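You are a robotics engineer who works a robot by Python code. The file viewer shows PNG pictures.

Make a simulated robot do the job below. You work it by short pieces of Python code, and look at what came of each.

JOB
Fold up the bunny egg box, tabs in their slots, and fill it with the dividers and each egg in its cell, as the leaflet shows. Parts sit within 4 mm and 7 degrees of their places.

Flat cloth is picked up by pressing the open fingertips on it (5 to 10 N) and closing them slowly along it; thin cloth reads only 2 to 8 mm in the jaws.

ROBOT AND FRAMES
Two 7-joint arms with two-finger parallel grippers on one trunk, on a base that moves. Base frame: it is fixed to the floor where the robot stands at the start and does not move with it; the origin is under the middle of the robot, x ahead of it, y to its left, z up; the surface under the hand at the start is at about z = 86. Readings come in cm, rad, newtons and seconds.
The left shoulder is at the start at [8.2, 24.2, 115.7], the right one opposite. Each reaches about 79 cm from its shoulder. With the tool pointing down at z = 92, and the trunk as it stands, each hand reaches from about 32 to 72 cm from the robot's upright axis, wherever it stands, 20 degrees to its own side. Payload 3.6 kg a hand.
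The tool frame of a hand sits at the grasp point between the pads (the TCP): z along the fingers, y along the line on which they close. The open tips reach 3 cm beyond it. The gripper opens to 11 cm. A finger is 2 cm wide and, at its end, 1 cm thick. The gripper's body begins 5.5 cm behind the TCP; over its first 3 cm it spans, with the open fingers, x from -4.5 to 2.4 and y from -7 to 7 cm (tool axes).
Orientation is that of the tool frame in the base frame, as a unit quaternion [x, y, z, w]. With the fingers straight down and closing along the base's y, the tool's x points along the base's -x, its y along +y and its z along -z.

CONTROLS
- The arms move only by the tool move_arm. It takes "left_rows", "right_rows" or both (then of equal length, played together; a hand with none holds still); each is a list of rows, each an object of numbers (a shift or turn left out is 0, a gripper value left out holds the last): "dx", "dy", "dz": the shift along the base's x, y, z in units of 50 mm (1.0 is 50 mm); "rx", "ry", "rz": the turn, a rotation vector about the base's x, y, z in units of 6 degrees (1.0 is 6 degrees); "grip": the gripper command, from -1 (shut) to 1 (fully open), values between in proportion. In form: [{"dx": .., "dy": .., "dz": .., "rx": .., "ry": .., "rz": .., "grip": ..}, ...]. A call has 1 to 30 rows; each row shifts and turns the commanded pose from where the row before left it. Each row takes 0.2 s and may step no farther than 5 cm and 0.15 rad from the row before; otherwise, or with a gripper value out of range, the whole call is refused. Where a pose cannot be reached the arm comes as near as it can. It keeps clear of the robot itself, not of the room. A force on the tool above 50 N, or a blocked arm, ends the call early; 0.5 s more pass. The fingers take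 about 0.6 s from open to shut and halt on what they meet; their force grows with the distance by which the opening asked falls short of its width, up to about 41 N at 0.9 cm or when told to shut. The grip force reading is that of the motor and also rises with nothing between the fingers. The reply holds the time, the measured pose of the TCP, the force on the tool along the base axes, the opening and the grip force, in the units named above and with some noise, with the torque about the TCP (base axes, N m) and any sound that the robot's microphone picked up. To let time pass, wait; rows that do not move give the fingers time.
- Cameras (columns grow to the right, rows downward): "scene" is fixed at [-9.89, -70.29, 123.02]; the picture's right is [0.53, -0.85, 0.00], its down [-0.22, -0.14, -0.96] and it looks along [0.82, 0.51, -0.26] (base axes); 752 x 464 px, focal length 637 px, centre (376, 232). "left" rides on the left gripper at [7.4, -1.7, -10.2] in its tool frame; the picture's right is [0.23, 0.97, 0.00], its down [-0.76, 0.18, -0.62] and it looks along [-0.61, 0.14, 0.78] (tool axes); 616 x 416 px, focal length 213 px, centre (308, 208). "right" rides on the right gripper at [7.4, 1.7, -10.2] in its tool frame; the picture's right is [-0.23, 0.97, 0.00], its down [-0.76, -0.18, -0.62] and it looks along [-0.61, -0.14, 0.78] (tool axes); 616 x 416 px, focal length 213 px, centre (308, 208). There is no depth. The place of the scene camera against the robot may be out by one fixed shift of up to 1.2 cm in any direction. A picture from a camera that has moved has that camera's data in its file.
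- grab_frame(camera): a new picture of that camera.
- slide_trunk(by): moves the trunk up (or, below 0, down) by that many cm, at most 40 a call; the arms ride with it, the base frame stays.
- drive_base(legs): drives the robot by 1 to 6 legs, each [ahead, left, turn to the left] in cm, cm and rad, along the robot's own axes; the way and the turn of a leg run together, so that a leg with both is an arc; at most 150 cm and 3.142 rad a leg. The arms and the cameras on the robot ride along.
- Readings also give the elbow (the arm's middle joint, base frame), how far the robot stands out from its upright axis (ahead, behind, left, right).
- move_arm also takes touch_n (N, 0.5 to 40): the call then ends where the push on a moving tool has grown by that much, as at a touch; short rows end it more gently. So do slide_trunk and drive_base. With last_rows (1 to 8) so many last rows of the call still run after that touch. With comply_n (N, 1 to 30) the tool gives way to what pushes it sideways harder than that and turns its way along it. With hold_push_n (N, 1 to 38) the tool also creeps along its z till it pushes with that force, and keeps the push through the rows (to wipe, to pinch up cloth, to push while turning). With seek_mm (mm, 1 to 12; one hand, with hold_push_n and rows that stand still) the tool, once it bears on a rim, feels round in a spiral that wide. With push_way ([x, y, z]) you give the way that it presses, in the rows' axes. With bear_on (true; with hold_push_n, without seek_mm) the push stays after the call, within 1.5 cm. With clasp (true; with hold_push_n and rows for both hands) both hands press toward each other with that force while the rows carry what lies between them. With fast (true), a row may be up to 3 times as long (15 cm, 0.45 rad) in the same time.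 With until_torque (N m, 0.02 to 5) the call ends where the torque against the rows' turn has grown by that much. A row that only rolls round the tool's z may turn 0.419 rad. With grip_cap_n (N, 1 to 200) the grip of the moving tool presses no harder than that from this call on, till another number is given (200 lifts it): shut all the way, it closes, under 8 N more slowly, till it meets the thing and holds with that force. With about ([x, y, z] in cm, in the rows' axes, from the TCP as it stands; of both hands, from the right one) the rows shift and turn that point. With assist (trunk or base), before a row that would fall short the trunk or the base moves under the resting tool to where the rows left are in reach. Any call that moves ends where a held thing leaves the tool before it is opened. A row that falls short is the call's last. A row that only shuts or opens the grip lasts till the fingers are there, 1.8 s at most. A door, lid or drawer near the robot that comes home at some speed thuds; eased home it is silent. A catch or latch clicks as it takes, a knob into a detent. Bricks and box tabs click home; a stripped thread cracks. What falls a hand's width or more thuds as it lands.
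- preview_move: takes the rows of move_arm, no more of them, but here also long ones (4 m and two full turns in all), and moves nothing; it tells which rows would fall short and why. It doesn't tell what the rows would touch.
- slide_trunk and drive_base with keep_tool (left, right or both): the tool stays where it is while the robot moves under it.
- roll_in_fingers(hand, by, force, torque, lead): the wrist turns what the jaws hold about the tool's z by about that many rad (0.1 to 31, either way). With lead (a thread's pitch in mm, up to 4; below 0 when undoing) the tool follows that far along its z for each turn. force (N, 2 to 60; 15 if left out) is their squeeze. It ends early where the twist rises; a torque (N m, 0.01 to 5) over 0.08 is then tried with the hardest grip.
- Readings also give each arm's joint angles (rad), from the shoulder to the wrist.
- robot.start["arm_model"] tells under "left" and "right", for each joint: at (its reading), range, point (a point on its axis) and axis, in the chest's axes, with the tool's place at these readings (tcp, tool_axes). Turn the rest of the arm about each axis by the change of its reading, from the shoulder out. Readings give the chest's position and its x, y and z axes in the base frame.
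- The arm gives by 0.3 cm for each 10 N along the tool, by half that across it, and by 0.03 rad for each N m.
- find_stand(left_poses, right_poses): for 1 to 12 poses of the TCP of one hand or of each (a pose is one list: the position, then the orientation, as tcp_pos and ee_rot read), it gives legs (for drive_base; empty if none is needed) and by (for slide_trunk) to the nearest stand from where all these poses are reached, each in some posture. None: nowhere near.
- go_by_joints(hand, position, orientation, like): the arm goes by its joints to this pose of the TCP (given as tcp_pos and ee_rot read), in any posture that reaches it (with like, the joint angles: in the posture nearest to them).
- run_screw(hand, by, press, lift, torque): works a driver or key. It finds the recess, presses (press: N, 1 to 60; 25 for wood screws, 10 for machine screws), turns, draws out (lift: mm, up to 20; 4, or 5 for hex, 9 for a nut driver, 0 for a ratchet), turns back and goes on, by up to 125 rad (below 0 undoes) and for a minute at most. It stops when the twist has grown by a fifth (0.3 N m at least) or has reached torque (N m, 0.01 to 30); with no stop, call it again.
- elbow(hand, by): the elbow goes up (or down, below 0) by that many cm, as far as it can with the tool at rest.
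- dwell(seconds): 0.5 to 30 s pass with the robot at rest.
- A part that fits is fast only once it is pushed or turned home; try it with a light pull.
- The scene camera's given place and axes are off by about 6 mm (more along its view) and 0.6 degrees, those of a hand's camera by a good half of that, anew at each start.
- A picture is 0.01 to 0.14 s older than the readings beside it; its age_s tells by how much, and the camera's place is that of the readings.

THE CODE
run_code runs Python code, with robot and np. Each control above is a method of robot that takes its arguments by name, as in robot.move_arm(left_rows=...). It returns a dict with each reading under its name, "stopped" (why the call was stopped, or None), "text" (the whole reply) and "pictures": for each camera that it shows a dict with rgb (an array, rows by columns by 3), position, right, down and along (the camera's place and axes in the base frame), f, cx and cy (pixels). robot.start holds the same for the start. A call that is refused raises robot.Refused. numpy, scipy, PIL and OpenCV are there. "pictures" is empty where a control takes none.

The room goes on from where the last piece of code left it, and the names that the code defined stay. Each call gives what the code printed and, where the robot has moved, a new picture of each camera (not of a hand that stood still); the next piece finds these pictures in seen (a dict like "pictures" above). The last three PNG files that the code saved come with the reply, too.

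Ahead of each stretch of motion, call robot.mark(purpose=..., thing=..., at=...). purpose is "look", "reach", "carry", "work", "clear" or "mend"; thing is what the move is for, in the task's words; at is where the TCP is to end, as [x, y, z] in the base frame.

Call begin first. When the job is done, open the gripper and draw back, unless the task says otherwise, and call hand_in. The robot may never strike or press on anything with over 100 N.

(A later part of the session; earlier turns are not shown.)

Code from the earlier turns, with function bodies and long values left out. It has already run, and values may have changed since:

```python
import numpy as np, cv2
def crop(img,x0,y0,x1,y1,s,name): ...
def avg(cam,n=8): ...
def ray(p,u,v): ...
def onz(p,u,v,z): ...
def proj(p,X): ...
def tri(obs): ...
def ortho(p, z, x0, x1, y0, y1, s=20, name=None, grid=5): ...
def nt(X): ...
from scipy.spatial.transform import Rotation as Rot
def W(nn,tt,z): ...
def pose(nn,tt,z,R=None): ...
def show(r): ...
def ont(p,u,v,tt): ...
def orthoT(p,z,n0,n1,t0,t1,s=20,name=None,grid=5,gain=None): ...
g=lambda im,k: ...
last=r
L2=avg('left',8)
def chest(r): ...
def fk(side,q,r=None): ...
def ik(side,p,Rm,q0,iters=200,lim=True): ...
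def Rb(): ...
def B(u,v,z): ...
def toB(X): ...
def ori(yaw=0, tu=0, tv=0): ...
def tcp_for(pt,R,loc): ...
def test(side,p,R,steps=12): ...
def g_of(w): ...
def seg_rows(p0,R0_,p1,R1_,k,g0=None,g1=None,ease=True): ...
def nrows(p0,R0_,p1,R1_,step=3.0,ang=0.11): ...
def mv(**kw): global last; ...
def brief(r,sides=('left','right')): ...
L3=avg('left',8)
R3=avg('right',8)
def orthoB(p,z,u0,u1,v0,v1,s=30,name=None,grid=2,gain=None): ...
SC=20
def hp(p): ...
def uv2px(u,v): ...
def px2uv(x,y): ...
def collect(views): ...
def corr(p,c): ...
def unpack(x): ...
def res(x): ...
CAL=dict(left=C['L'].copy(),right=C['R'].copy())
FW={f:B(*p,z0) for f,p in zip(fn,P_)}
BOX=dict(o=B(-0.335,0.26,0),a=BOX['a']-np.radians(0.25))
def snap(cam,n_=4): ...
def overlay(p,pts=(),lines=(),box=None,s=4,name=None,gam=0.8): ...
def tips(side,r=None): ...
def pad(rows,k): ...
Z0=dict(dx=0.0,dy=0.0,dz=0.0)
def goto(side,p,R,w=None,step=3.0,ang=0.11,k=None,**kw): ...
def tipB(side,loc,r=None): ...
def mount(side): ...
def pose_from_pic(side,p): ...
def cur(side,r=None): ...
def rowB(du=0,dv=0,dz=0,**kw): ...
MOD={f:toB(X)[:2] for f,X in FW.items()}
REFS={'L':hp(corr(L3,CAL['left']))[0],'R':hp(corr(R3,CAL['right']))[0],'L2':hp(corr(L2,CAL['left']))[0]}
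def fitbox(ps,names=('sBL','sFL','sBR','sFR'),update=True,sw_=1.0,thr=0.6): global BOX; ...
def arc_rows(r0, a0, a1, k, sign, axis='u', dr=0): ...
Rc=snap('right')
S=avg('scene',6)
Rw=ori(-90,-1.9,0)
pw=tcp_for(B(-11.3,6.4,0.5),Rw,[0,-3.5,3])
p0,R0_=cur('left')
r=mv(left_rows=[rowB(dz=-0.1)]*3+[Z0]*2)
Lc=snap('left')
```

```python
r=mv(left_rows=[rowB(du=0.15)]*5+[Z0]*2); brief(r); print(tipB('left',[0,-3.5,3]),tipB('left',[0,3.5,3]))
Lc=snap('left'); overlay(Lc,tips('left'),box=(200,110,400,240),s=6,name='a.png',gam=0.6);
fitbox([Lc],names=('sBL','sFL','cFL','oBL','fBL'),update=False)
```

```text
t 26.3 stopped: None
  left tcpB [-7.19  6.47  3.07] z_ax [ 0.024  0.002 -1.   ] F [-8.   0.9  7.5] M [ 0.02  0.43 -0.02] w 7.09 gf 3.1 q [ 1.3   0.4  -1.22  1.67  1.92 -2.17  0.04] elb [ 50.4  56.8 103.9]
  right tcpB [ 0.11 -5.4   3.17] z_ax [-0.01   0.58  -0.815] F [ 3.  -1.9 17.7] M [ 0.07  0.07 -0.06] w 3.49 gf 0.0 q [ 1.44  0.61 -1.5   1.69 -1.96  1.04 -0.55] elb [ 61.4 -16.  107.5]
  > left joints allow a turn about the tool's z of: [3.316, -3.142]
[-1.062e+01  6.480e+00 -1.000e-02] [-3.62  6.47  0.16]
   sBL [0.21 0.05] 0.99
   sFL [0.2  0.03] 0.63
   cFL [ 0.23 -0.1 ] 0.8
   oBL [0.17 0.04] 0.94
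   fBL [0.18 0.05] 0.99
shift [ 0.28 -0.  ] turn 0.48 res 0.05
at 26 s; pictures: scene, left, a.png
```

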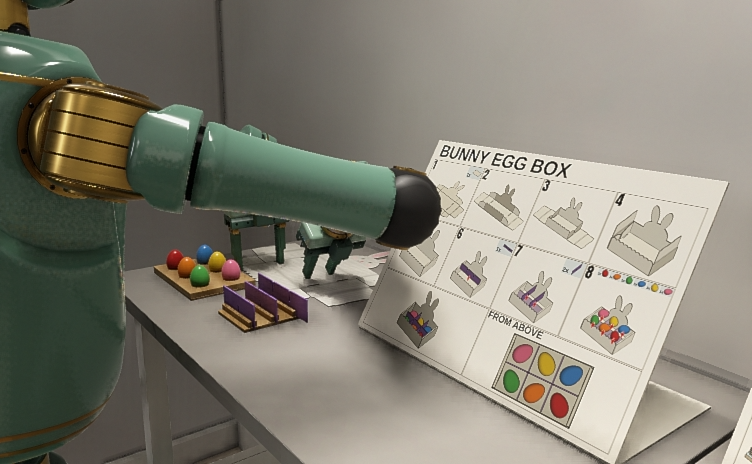

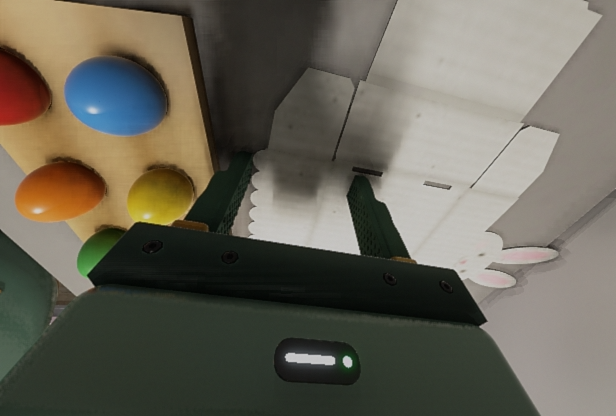

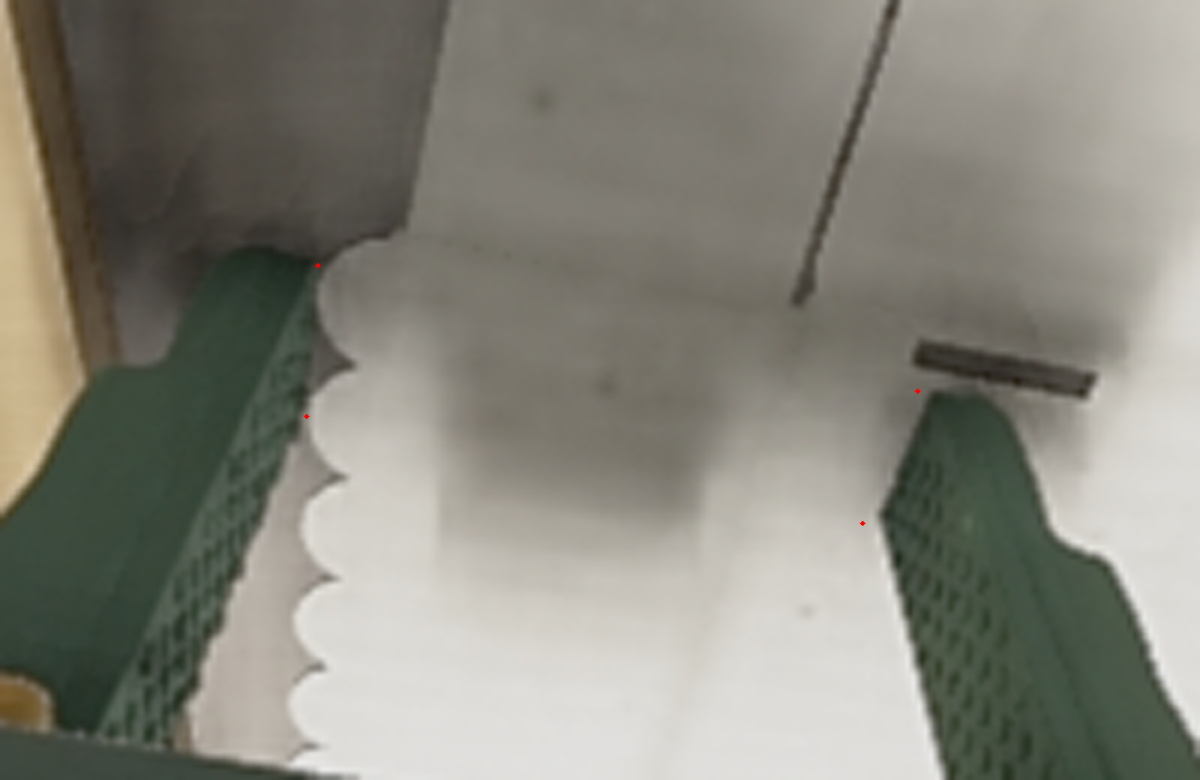

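```python
robot.mark(purpose='work',thing='fold up the front wall',at=list(map(float,cur('left')[0]+Rb().apply([0.2,0,1.0]))))
r=mv(left_rows=[rowB(dz=0.25),rowB(du=0.04,dz=0.3),rowB(du=0.06,dz=0.35),rowB(du=0.08,dz=0.35),Z0,Z0]); brief(r); print(tipB('left',[0,-3.5,3]),tipB('left',[0,3.5,3]))
Lc=snap('left'); overlay(Lc,tips('left'),box=(200,90,400,240),s=6,name='a.png',gam=0.6);
```

```text
t 27.7 stopped: None
  left tcpB [-6.77  6.44  4.05] z_ax [ 0.036  0.002 -0.999] F [ 0.6  0.4 -0.2] M [ 0.   -0.04  0.01] w 7.01 gf 0.0 q [ 1.32  0.4  -1.22  1.67  1.93 -2.18  0.05] elb [ 50.5  56.6 104.2]
  right tcpB [ 0.12 -5.4   3.17] z_ax [-0.011  0.58  -0.814] F [ 0.9 -3.4 19.3] M [ 0.11  0.06 -0.11] w 3.49 gf 0.0 q [ 1.44  0.61 -1.5   1.69 -1.96  1.04 -0.55] elb [ 61.4 -16.  107.5]
  > left joints allow a turn about the tool's z of: [3.316, -3.142]
[-10.16   6.45   0.93] [-3.16  6.45  1.18]
at 28 s; pictures: scene, left, a.png
```

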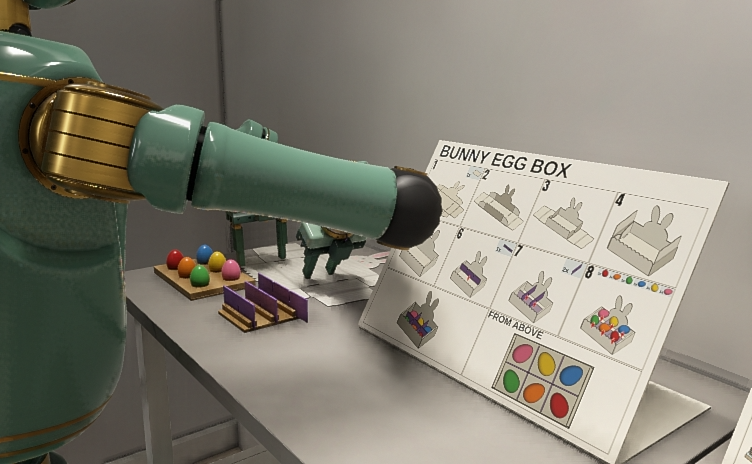

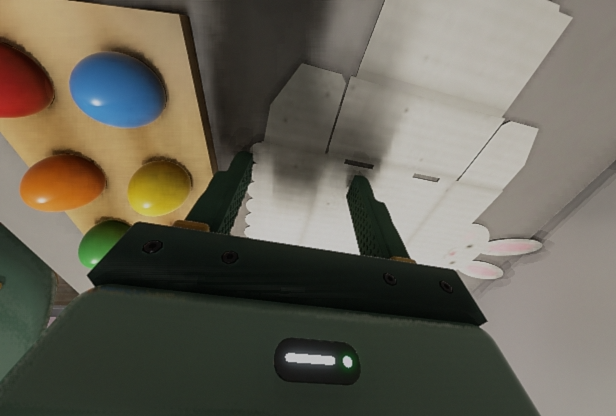

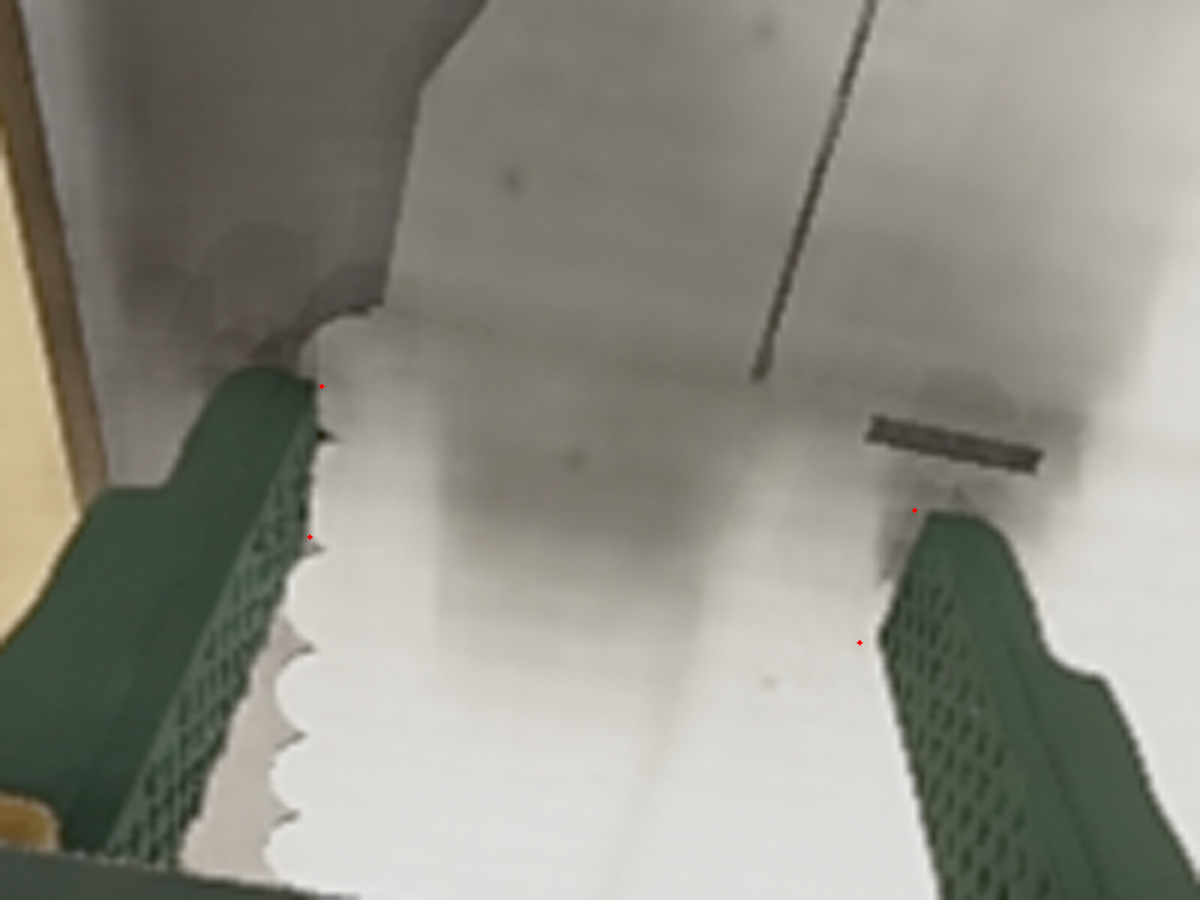

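```python
robot.mark(purpose='mend',thing='hold the box floor down',at=list(map(float,cur('right')[0])))
r=mv(right_rows=[Z0]*3,hold_push_n=32,push_way=[0,0,-1],bear_on=True); brief(r,['right'])
Lc=snap('left'); fitbox([Lc],names=('sBL','sFL','cFL','oBL','fBL'),update=False)
Rw=ori(-90,-1.9,0); pw=tcp_for(B(-11.1,6.4,0.45),Rw,[0,-3.5,3])
robot.mark(purpose='mend',thing='edge of the front wall',at=list(map(float,pw-[0,0,.45])))
p0,R0_=cur('left')
r=mv(left_rows=seg_rows(p0,R0_,pw,Rw,3)+[rowB(dz=-0.12)]*6,touch_n=3); brief(r,['left']); print(tipB('left',[0,-3.5,3]))
r=mv(left_rows=[rowB(du=0.15,dz=-0.15)]+[rowB(du=0.17)]*6+[Z0]*3); brief(r); print(tipB('left',[0,-3.5,3]),tipB('left',[0,3.5,3]))
Lc=snap('left'); overlay(Lc,tips('left'),box=(200,110,400,240),s=6,name='a.png',gam=0.6);
```

```text
t 28.6 stopped: None
  right tcpB [ 0.17 -5.51  3.25] z_ax [-0.011  0.587 -0.809] F [ 1.3 -1.9 33.6] M [ 0.26  0.23 -0.13] w 3.49 gf 0.0 q [ 1.43  0.61 -1.5   1.69 -1.96  1.03 -0.55] elb [ 60.9 -15.6 107.6]
  > right joints allow a turn about the tool's z of: [4.189, -2.443]
   sBL [ 0.32 -0.15] 0.99
   sFL [ 0.29 -0.14] 0.75
   cFL [ 0.31 -0.2 ] 0.8
   oBL [ 0.32 -0.15] 0.97
   fBL [ 0.33 -0.15] 0.99
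shift [ 0.33 -0.16] turn 0.07 res 0.03
t 31.0 stopped: stopped in row 9 (left hand): the force on the tool changed by as much as was asked; the commanded pose now lies on the row's line, as far along as the tool got
  left tcpB [-7.84  6.45  3.19] z_ax [ 0.028  0.006 -1.   ] F [-0.4 -0.2  0.5] M [-0.01  0.1  -0.02] w 7.01 gf 0.1 q [ 1.3   0.41 -1.23  1.7   1.92 -2.17  0.05] elb [ 50.3  57.3 103.7]
  > left joints allow a turn about the tool's z of: [3.316, -3.142]
  > stopped in row 9 (left hand): the force on the tool changed by as much as was asked; the commanded pose now lies on the row's line, as far along as the tool got
[-11.25   6.5    0.09]
t 33.1 stopped: None
  left tcpB [-7.1   6.41  3.11] z_ax [ 0.024  0.    -1.   ] F [-14.8   1.7   5.2] M [ 0.03  0.29 -0.08] w 7.13 gf 4.7 q [ 1.3   0.39 -1.23  1.65  1.92 -2.17  0.02] elb [ 50.   56.5 103.4]
  right tcpB [ 0.09 -5.55  3.28] z_ax [-0.008  0.588 -0.809] F [ 5.6 -1.7 30.5] M [ 0.24  0.25 -0.12] w 3.49 gf 0.1 q [ 1.43  0.61 -1.5   1.69 -1.96  1.02 -0.55] elb [ 60.9 -15.9 107.4]
  > left joints allow a turn about the tool's z of: [3.316, -3.142]
[-10.53   6.45   0.03] [-3.53  6.37  0.19]
at 33 s; pictures: scene, left, a.png
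```

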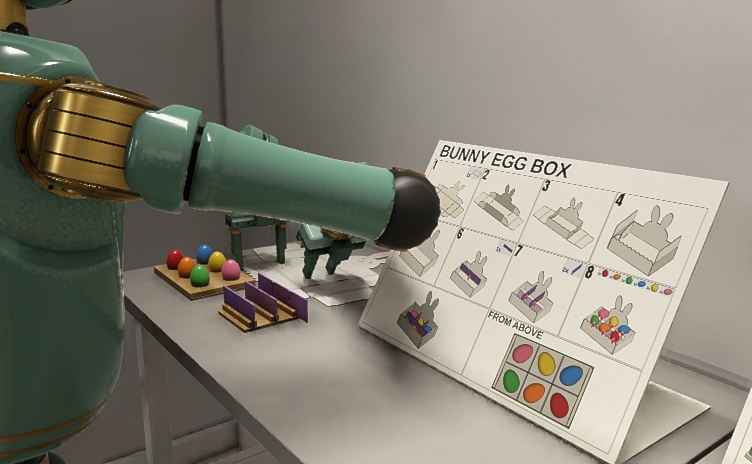

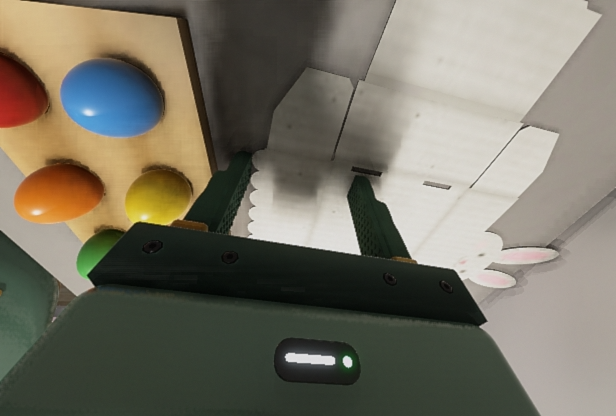

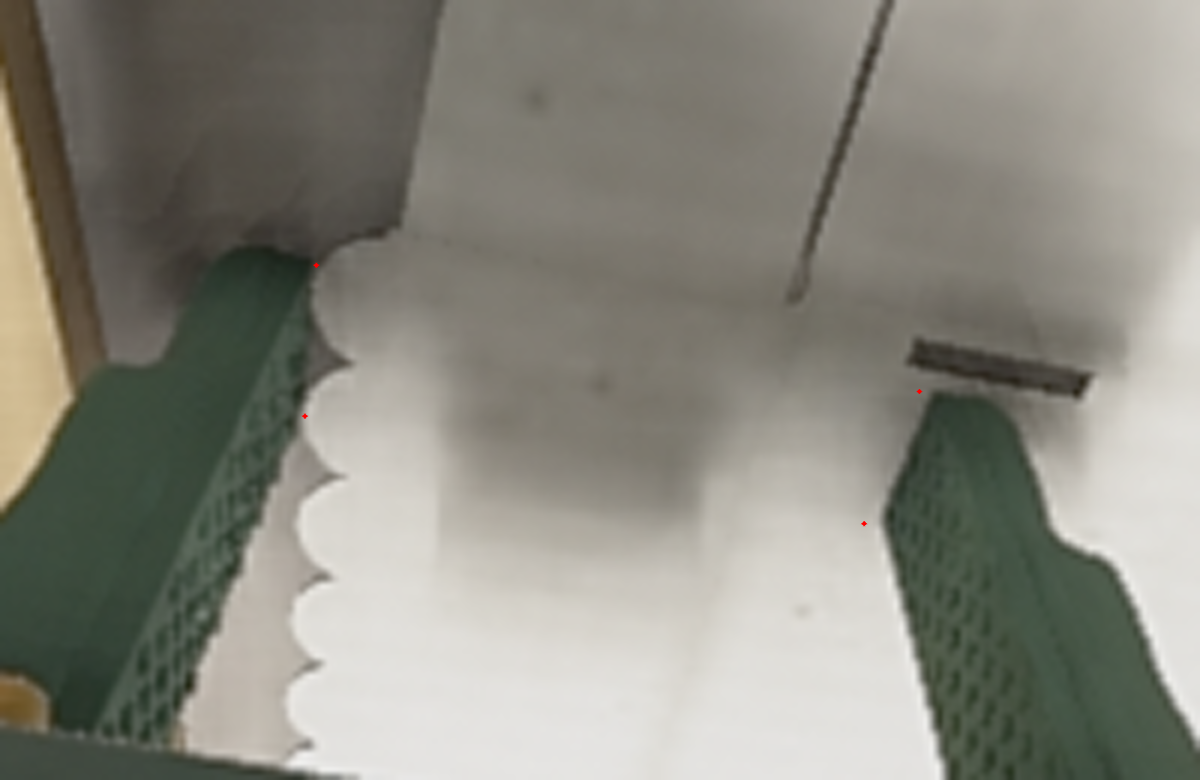

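```python
def FB(r,s): return Rb().inv().apply(r[s+'_contact_force'])
robot.mark(purpose='work',thing='fold up the front wall',at=list(map(float,cur('left')[0]+Rb().apply([0.1,0,0.7]))))
for dz in (0.15,0.12,0.15,0.2,0.25):
    r=mv(left_rows=[rowB(dz=dz,du=0.01),Z0,Z0]); print(dz,tipB('left',[0,-3.5,3]),np.round(FB(r,'left'),1),np.round(FB(r,'right'),1),r['left_width'],r['left_finger_force'])
    if FB(r,'left')[0]>-3: break
Lc=snap('left'); overlay(Lc,tips('left'),box=(200,110,400,240),s=6,name='a.png',gam=0.6);
```

```text
0.15 [-10.52   6.45   0.04] [-15.    1.7   3.8] [ 4.2 -1.6 30. ] 7.16 4.8
0.12 [-10.54   6.41   0.15] [-14.1   2.1   0.7] [ 3.5 -1.9 30.7] 7.15 6.2
0.15 [-10.55   6.57   0.22] [-12.4   2.3  -0.2] [ 3.6 -1.4 30.7] 7.15 7.3
0.2 [-10.49   6.44   0.4 ] [-13.3   2.7  -0.2] [ 3.4 -1.7 31.4] 7.15 6.5
0.25 [-9.86  6.53  0.63] [-0.1  0.6 -0.6] [ 1.6 -0.8 32.2] 7.0 0.1
at 38 s; pictures: scene, left, a.png
```

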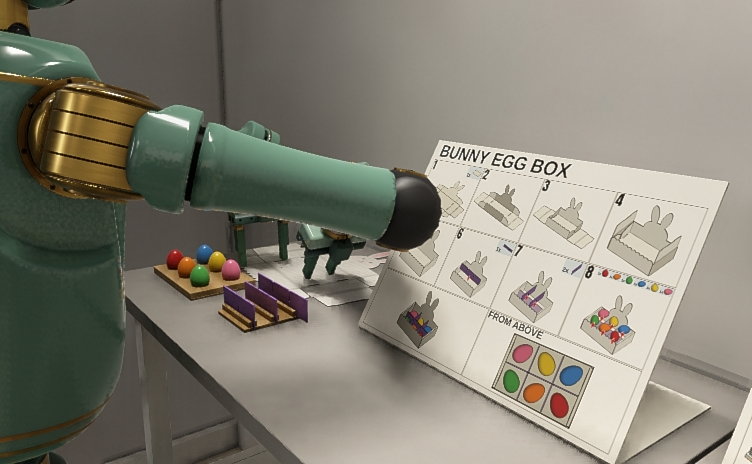

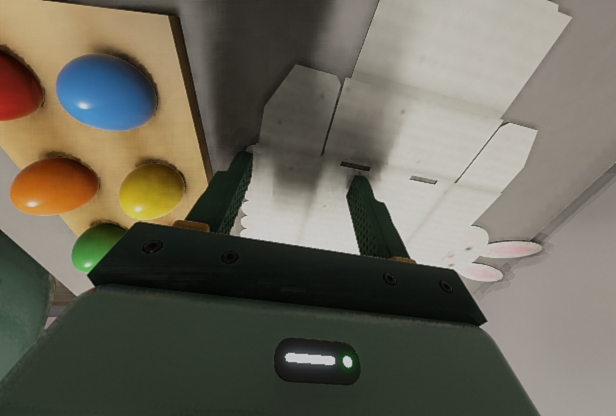

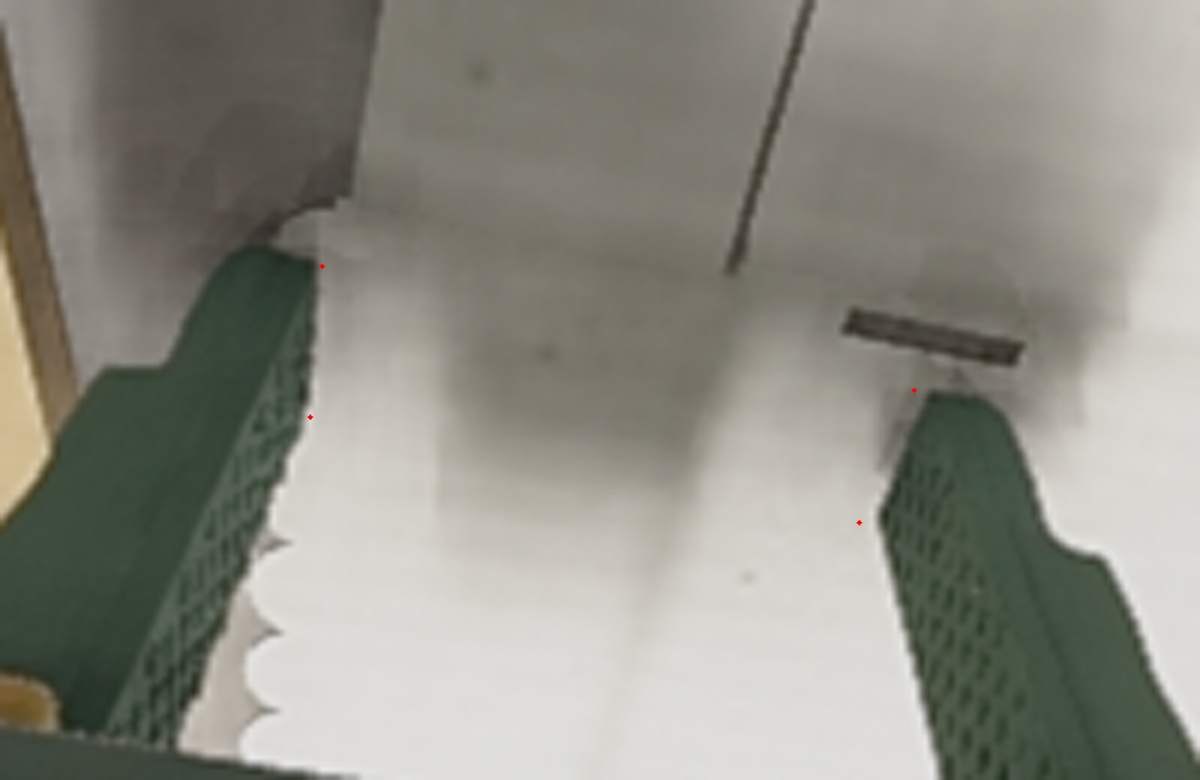

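```python
def path_rows(states):
    rows=[]
    for (p0,R0_),(p1,R1_) in zip(states[:-1],states[1:]):
        d=(p1-p0)/5; w=np.degrees((R1_*R0_.inv()).as_rotvec())/6
        rows.append(dict(dx=float(d[0]),dy=float(d[1]),dz=float(d[2]),rx=float(w[0]),ry=float(w[1]),rz=float(w[2])))
    return rows
Lc=snap('left'); fitbox([Lc],names=('sBL','sFL','cFL','oBL','fBL'),update=False)
Rw=ori(-89,-1.9,0); pw=tcp_for(B(-11.0,6.4,0.4),Rw,[0,-3.5,3])
robot.mark(purpose='mend',thing='edge of the front wall',at=list(map(float,pw-[0,0,.4])))
p0,R0_=cur('left')
r=mv(left_rows=seg_rows(p0,R0_,pw,Rw,3)+[rowB(dz=-0.12)]*6,touch_n=3); brief(r,['left']); print(tipB('left',[0,-3.5,3]))
r=mv(left_rows=[rowB(du=0.15,dz=-0.05)]+[rowB(du=0.2)]*4+[Z0]*2); brief(r); print(tipB('left',[0,-3.5,3]),tipB('left',[0,3.5,3]))
Lc=snap('left'); overlay(Lc,tips('left'),box=(200,110,400,240),s=6,name='a.png',gam=0.6);
```

```text
sBL [ 0.25 -0.07] 0.98
   sFL [ 0.19 -0.04] 0.72
   cFL [ 0.29 -0.08] 0.83
   oBL [ 0.26 -0.11] 0.98
   fBL [ 0.24 -0.11] 0.99
shift [ 0.21 -0.08] turn -0.18 res 0.05
t 39.8 stopped: stopped in row 9 (left hand): the force on the tool changed by as much as was asked; the commanded pose now lies on the row's line, as far along as the tool got
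  left tcpB [-7.68  6.43  3.15] z_ax [ 0.033  0.002 -0.999] F [0.2 0.5 1.1] M [-0.    0.07 -0.01] w 7.0 gf 0.1 q [ 1.3   0.41 -1.23  1.69  1.91 -2.15  0.06] elb [ 50.3  57.4 103.8]
  > left joints allow a turn about the tool's z of: [3.316, -3.142]
  > stopped in row 9 (left hand): the force on the tool changed by as much as was asked; the commanded pose now lies on the row's line, as far along as the tool got
[-11.08   6.39   0.03]
t 41.2 stopped: None
  left tcpB [-7.02  6.45  3.16] z_ax [ 0.018  0.001 -1.   ] F [-15.4   1.3   2.5] M [ 0.03  0.32 -0.16] w 7.14 gf 6.0 q [ 1.31  0.39 -1.24  1.65  1.92 -2.16  0.04] elb [ 50.5  56.7 103.8]
  right tcpB [ 0.13 -5.48  3.16] z_ax [-0.006  0.589 -0.808] F [ 4.5 -1.3 30.8] M [ 0.26  0.22 -0.11] w 3.49 gf 0.0 q [ 1.43  0.61 -1.5   1.69 -1.96  1.03 -0.55] elb [ 61.2 -16.2 107.8]
  > left joints allow a turn about the tool's z of: [3.316, -3.142]
[-10.47   6.41   0.1 ] [-3.47  6.51  0.22]
at 41 s; pictures: scene, left, a.png
```

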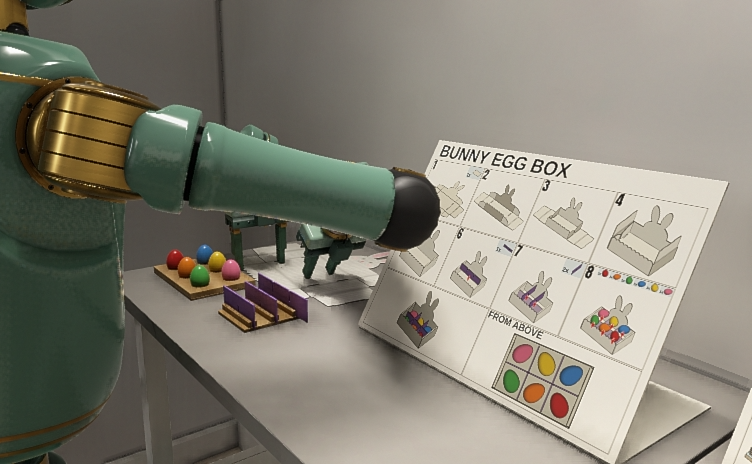

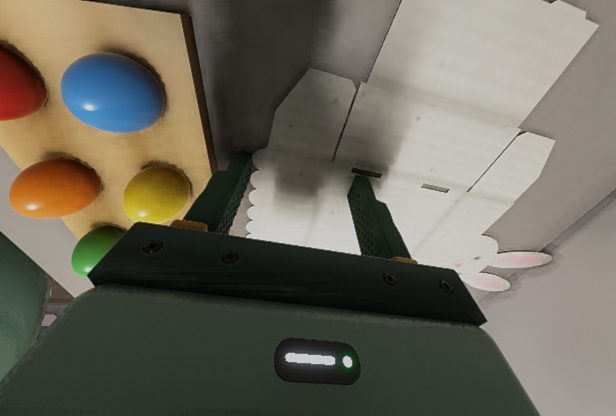

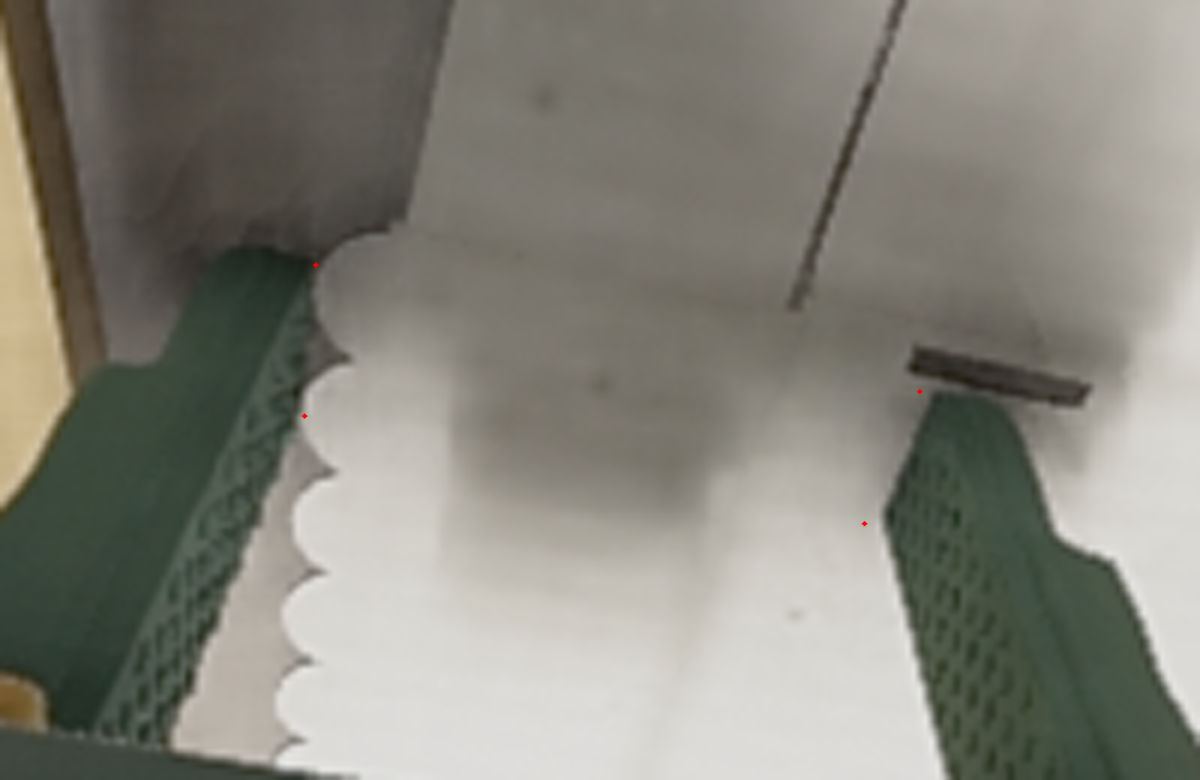

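```python
A_=[-0.85,-3.6,3]
tab=[(0,0.6,0,1.9,-89),(9,0.6,7.5,1.9,-89.5),(17,0.58,14,5,-91),(27,0.5,15,11,-92),(38,0.4,15,15,-91),(50,0.3,15,15,-90)]
st=[]
for i,(a,pre,roll,pit,yaw) in enumerate(tab):
    R=ori(yaw,-pit,roll); rr=5.5-pre
    st.append((tcp_for(B(-5.1-rr*np.cos(np.radians(a)),5.55,rr*np.sin(np.radians(a))+(0.08 if i else 0)),R,A_),R))
rows=path_rows(st); print([round(float(np.radians(6*np.linalg.norm([x['rx'],x['ry'],x['rz']]))),3) for x in rows])
robot.mark(purpose='work',thing='fold up the front wall',at=list(map(float,st[-1][0])))
r=mv(left_rows=rows+[Z0]*2); brief(r); print(tipB('left',A_))
Lc=snap('left'); overlay(Lc,tips('left'),box=(180,60,420,240),s=5,name='a.png',gam=0.6);
```

```text
[0.131, 0.127, 0.107, 0.072, 0.017]
t 42.7 stopped: None
  left tcpB [-6.    7.37  7.69] z_ax [ 0.251 -0.254 -0.934] F [-4.1 -1.   3.8] M [-0.1   0.22  0.01] w 7.03 gf 1.5 q [ 1.19  0.53 -0.98  1.82  1.78 -1.91 -0.15] elb [ 47.2  60.6 102.4]
  right tcpB [ 0.09 -5.66  3.22] z_ax [-0.009  0.591 -0.807] F [ 1.5 -1.  31.6] M [ 0.23  0.18 -0.19] w 3.49 gf 0.1 q [ 1.43  0.61 -1.5   1.69 -1.96  1.02 -0.55] elb [ 61.1 -16.1 107.2]
  > left joints allow a turn about the tool's z of: [2.967, -3.142]
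[-8.74  5.57  4.23]
at 43 s; pictures: scene, left, a.png
```

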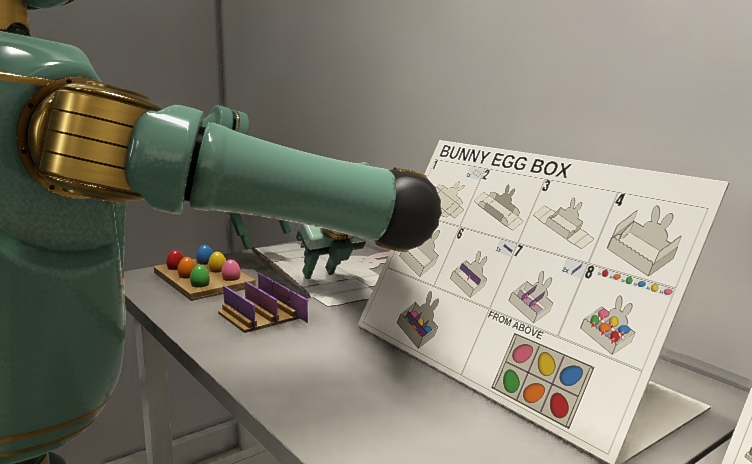

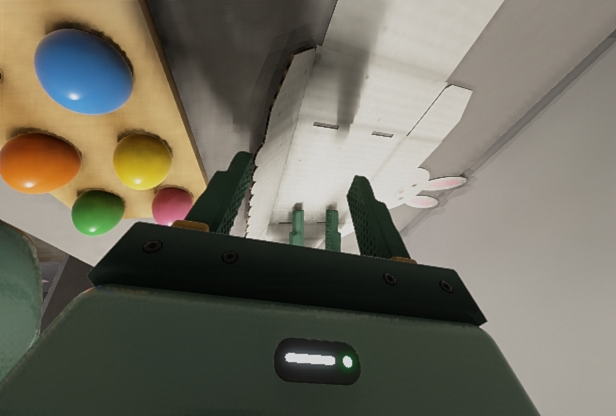

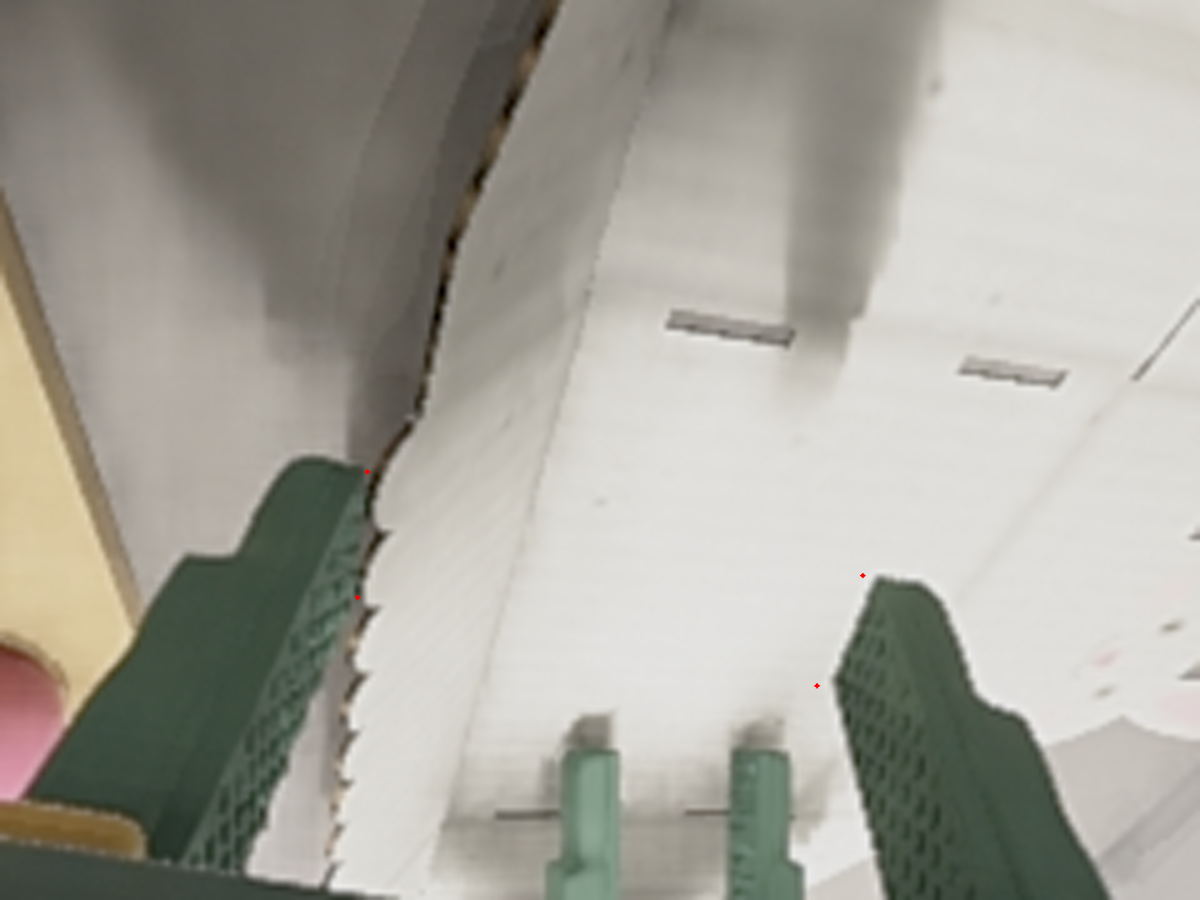

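```python
tab=[(50,5.2),(62,5.2),(74,5.1),(85,4.85),(94,4.55),(100,4.4)]
R=ori(-90,-15,15)
st=[(tcp_for(B(-5.1-rr*np.cos(np.radians(a)),5.55,rr*np.sin(np.radians(a))+0.08),R,A_),R) for a,rr in tab]
robot.mark(purpose='work',thing='fold up the front wall',at=list(map(float,st[-1][0])))
r=mv(left_rows=path_rows(st)+[Z0]*2); brief(r); print(tipB('left',A_))
Lc=snap('left'); overlay(Lc,tips('left'),box=(180,60,420,240),s=5,name='a.png',gam=0.6);
```

```text
t 44.2 stopped: None
  left tcpB [-1.8   7.28  8.06] z_ax [ 0.254 -0.251 -0.934] F [-1.1 -0.6  0. ] M [-0.01  0.08  0.02] w 7.03 gf 0.8 q [ 1.22  0.43 -0.96  1.63  1.75 -1.92 -0.25] elb [ 49.   57.7 102.6]
  right tcpB [ 0.08 -5.66  3.22] z_ax [-0.01   0.591 -0.807] F [ 0.6 -1.1 31.3] M [ 0.3   0.22 -0.19] w 3.49 gf 0.1 q [ 1.43  0.61 -1.5   1.69 -1.96  1.02 -0.55] elb [ 61.  -16.  107.3]
  > left joints allow a turn about the tool's z of: [2.793, -3.316]
[-4.53  5.48  4.59]
at 44 s; pictures: scene, left, a.png
```

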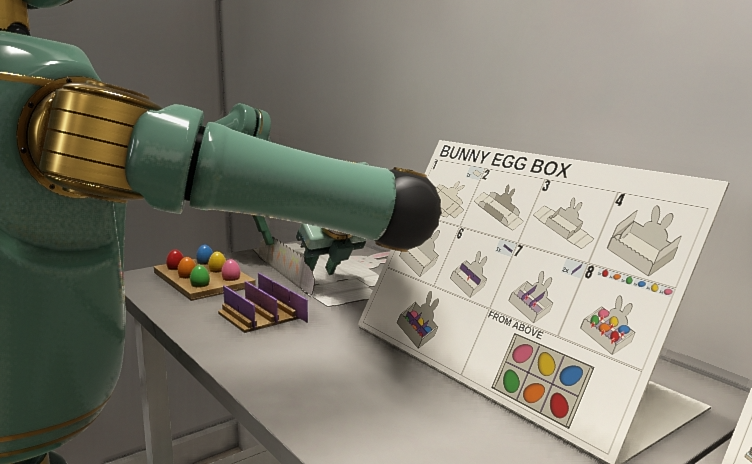

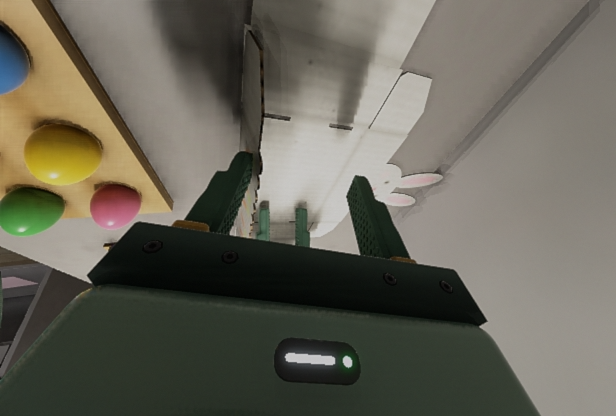

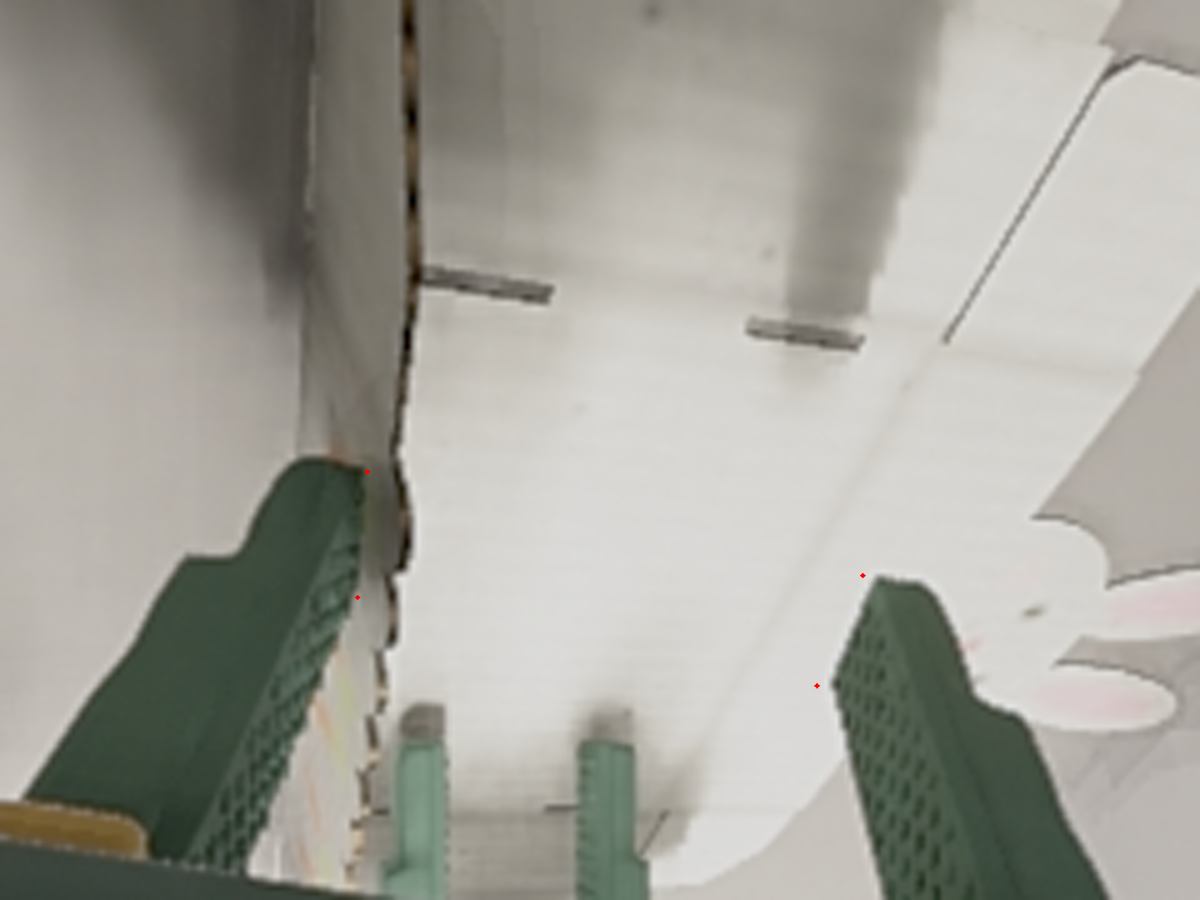

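```python
BOX=dict(o=B(0.25,-0.08,0),a=BOX['a']-np.radians(0.15))
HU,HV,HF,HZ=5.35,8.45,8.15,0.1
def wallpt(s,a,r,v):   # s=-1 front,+1 back ; r up the wall
    a=np.radians(a); return np.array([s*(HU+r*np.cos(a)),v,HZ+r*np.sin(a)])
def flappt(s,a,sv,b,r,l):
    a_=np.radians(a); b=np.radians(b); nin=np.array([-s*np.sin(a_),0,np.cos(a_)])
    return wallpt(s,a,r,sv*HF)+l*(np.cos(b)*np.array([0,sv,0])+np.sin(b)*nin)
def sidechain(sv,a):
    A=np.radians(np.cumsum(a)); P=[np.array([HV,HZ])]
    for L,an in zip((4.7,0.45,4.6),A): P.append(P[-1]+L*np.array([np.cos(an),np.sin(an)]))
    return [np.array([sv*p[0],p[1]]) for p in P]
def model(ang):
    L=[]; L.append([np.array([u,v,0.2]) for u,v in [(HU,HV),(HU,-HV),(-HU,-HV),(-HU,HV),(HU,HV)]])
    for su in(1,-1):
        for sv in (1,-1): L.append([np.array([su*u,sv*v,0.2]) for u,v in [(1.7,7.77),(4,7.77),(4,8.13),(1.7,8.13),(1.7,7.77)]])
    sc_=[(4.7+0.8*np.sin(x),c+0.8*np.cos(x)) for c in np.arange(7.2,-7.3,-1.6) for x in np.linspace(0.3,np.pi-0.3,5)]
    L.append([wallpt(-1,ang['f'],r,v) for r,v in [(0,HF),(4.7,HF)]+sc_+[(4.7,-HF),(0,-HF)]])
    hd=[(5.35+3.6*np.sin(x),4.4*np.cos(x)) for x in np.linspace(-0.15,np.pi+0.15,14)]
    L.append([wallpt(1,ang['b'],r,v) for r,v in [(0,HF),(4.75,HF)]+hd+[(4.75,-HF),(0,-HF)]])
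    for sv in (1,-1):
        L.append([wallpt(1,ang['b'],11.2+3.7*np.cos(x),sv*(2.05+0.62*np.cos(x)+1.3*np.sin(x))) for x in np.linspace(-2.5,2.5,14)])
        for s,k in((-1,'f'),(1,'b')):
            L.append([flappt(s,ang[k],sv,ang[k+('L' if sv>0 else 'R')],r,l) for r,l in [(0.2,0),(0.2,4.6),(0.55,5),(3.0,5),(4.4,2.5),(4.5,0)]])
        P=sidechain(sv,ang['L' if sv>0 else 'R']); Q=lambda i,u:np.array([u,*P[i]])
        L.append([Q(0,5.4),Q(1,5.4),Q(1,-5.4),Q(0,-5.4)]); L.append([Q(2,5.1),Q(3,4.85),Q(3,-4.85),Q(2,-5.1),Q(2,5.1)])
    return [[B(*p) for p in l] for l in L]
ANG=dict(f=102,b=0,fL=0,fR=0,bL=0,bR=0,L=[0,0,0],R=[0,0,0])
overlay(Lc,lines=model(ANG),box=(200,0,480,260),s=4,name='a.png',gam=0.7)
Rc=snap('right'); overlay(Rc,lines=model(ANG),box=(100,0,616,280),s=2.5,name='b.png',gam=0.9);
```

```text
at 44 s; pictures: a.png, b.png
```

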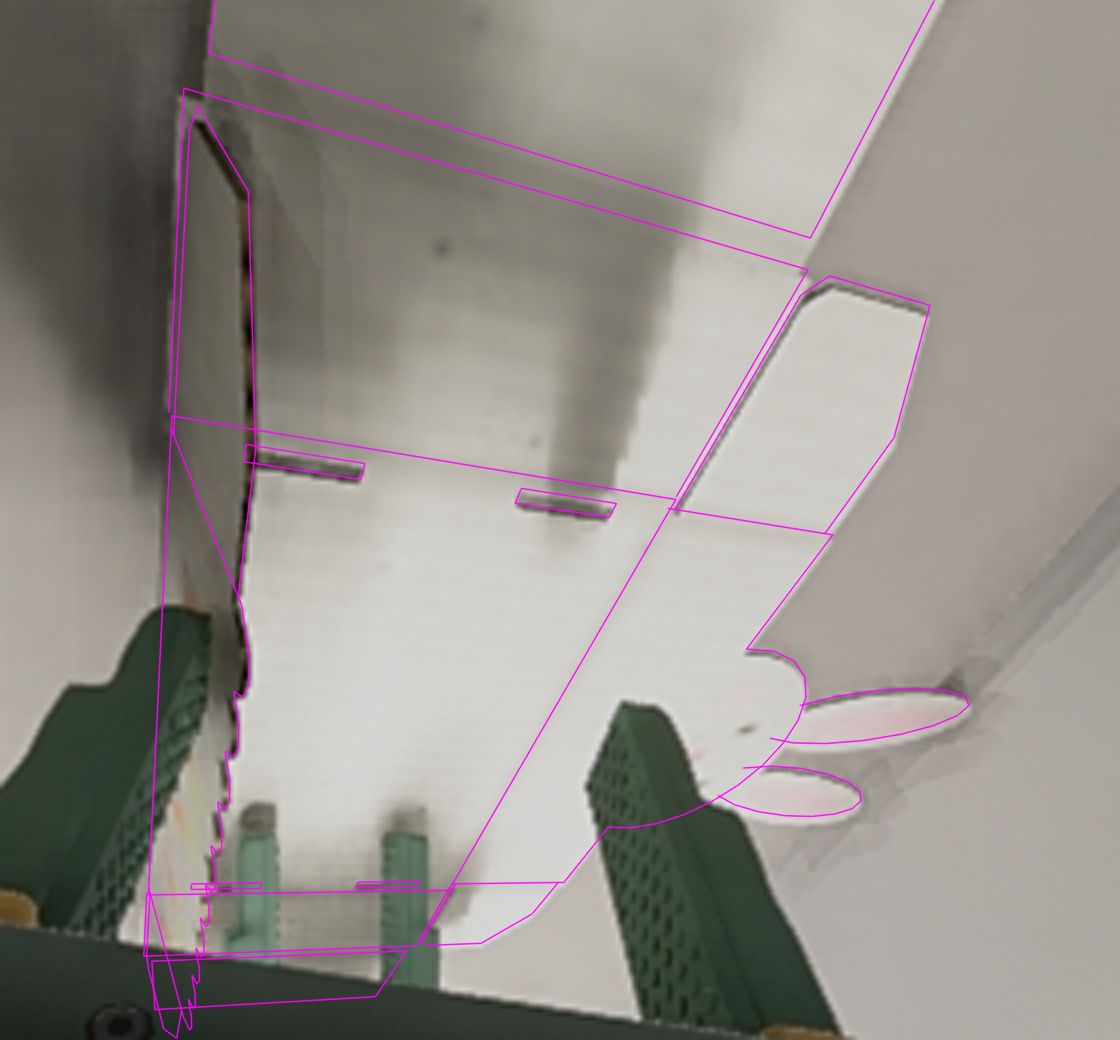

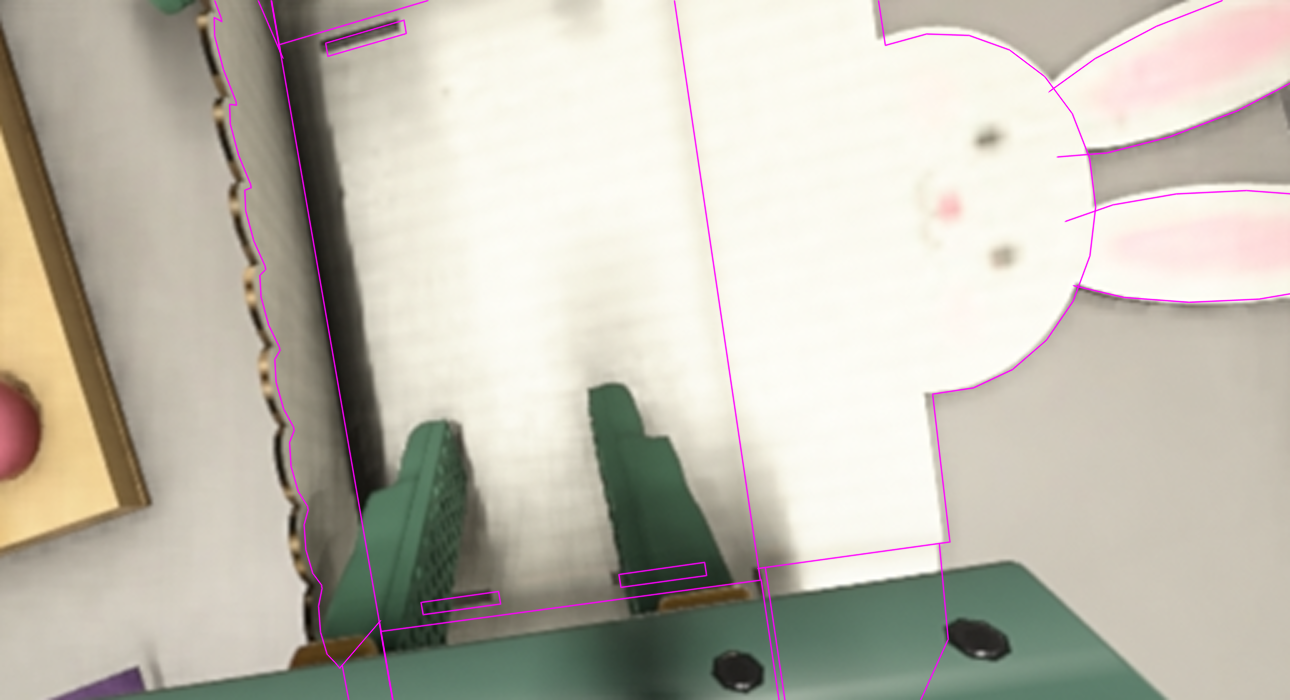

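```python
def spline_rows(side,wps,ks,grips=None):
    # wps: list of (p,R); ks rows per leg ; corners are rounded by smoothing the row steps
    st=[cur(side)]+list(wps); P=[st[0]]
    for (p0,R0_),(p1,R1_),k in zip(st[:-1],st[1:],ks):
        rv=(R1_*R0_.inv()).as_rotvec()
        for i in range(1,k+1): P.append((p0+(p1-p0)*i/k,Rot.from_rotvec(rv*i/k)*R0_))
    rows=path_rows(P)
    if grips is not None:
        g0=g_of(last[side+'_width']); i=0
        for w,k in zip(grips,ks):
            if w is not None:
                for j in range(k): rows[i+j]['grip']=float(g0+(g_of(w)-g0)*(j+1)/k)
                g0=g_of(w)
            i+=k
    return rows
p0,R0_=cur('left')
Rw=ori(-91,2.0,0); FAR=[0,5.5,3]
w1=(p0+Rb().apply([-0.3,0.3,2.2]),R0_)
w2=(tcp_for(B(9.2,6.5,5.0),ori(-90.5,-3,5),FAR),ori(-90.5,-3,5))
w3=(tcp_for(B(10.5,6.5,0.7),Rw,FAR),Rw)
rows=spline_rows('left',[w1,w2,w3],[2,4,4],[None,11,None])
print(robot.preview_move(left_rows=rows)['text'])
robot.mark(purpose='reach',thing='edge of the back wall',at=list(map(float,w3[0])))
r=mv(left_rows=rows); brief(r); print(tipB('left',FAR))
Lc=snap('left');Rc=snap('right')
ANG['f']=80
overlay(Lc,lines=model(ANG),pts=tips('left'),box=(100,0,480,260),s=3.3,name='a.png',gam=0.7)
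overlay(Rc,lines=model(ANG),box=(60,0,616,280),s=2.4,name='b.png',gam=0.9);
```

```text
every row is in reach
t 46.6 stopped: None
  left tcpB [5.23 6.59 3.91] z_ax [-0.03   0.002 -1.   ] F [ 0.2 -0.9  0.4] M [ 0.02  0.03 -0.01] w 11.0 gf 0.0 q [ 1.46 -0.03 -1.12  0.72  1.74 -2.06 -0.53] elb [ 55.3  44.  108.5]
  right tcpB [-0.16 -5.58  3.22] z_ax [-0.012  0.591 -0.807] F [ 0.5 -2.2 31.9] M [ 0.21  0.25 -0.19] w 3.49 gf 0.1 q [ 1.43  0.61 -1.5   1.69 -1.96  1.02 -0.55] elb [ 61.1 -16.1 107.4]
  > left joints allow a turn about the tool's z of: [2.443, -3.491]
[10.63  6.53  0.75]
at 47 s; pictures: scene, left, a.png, b.png
```

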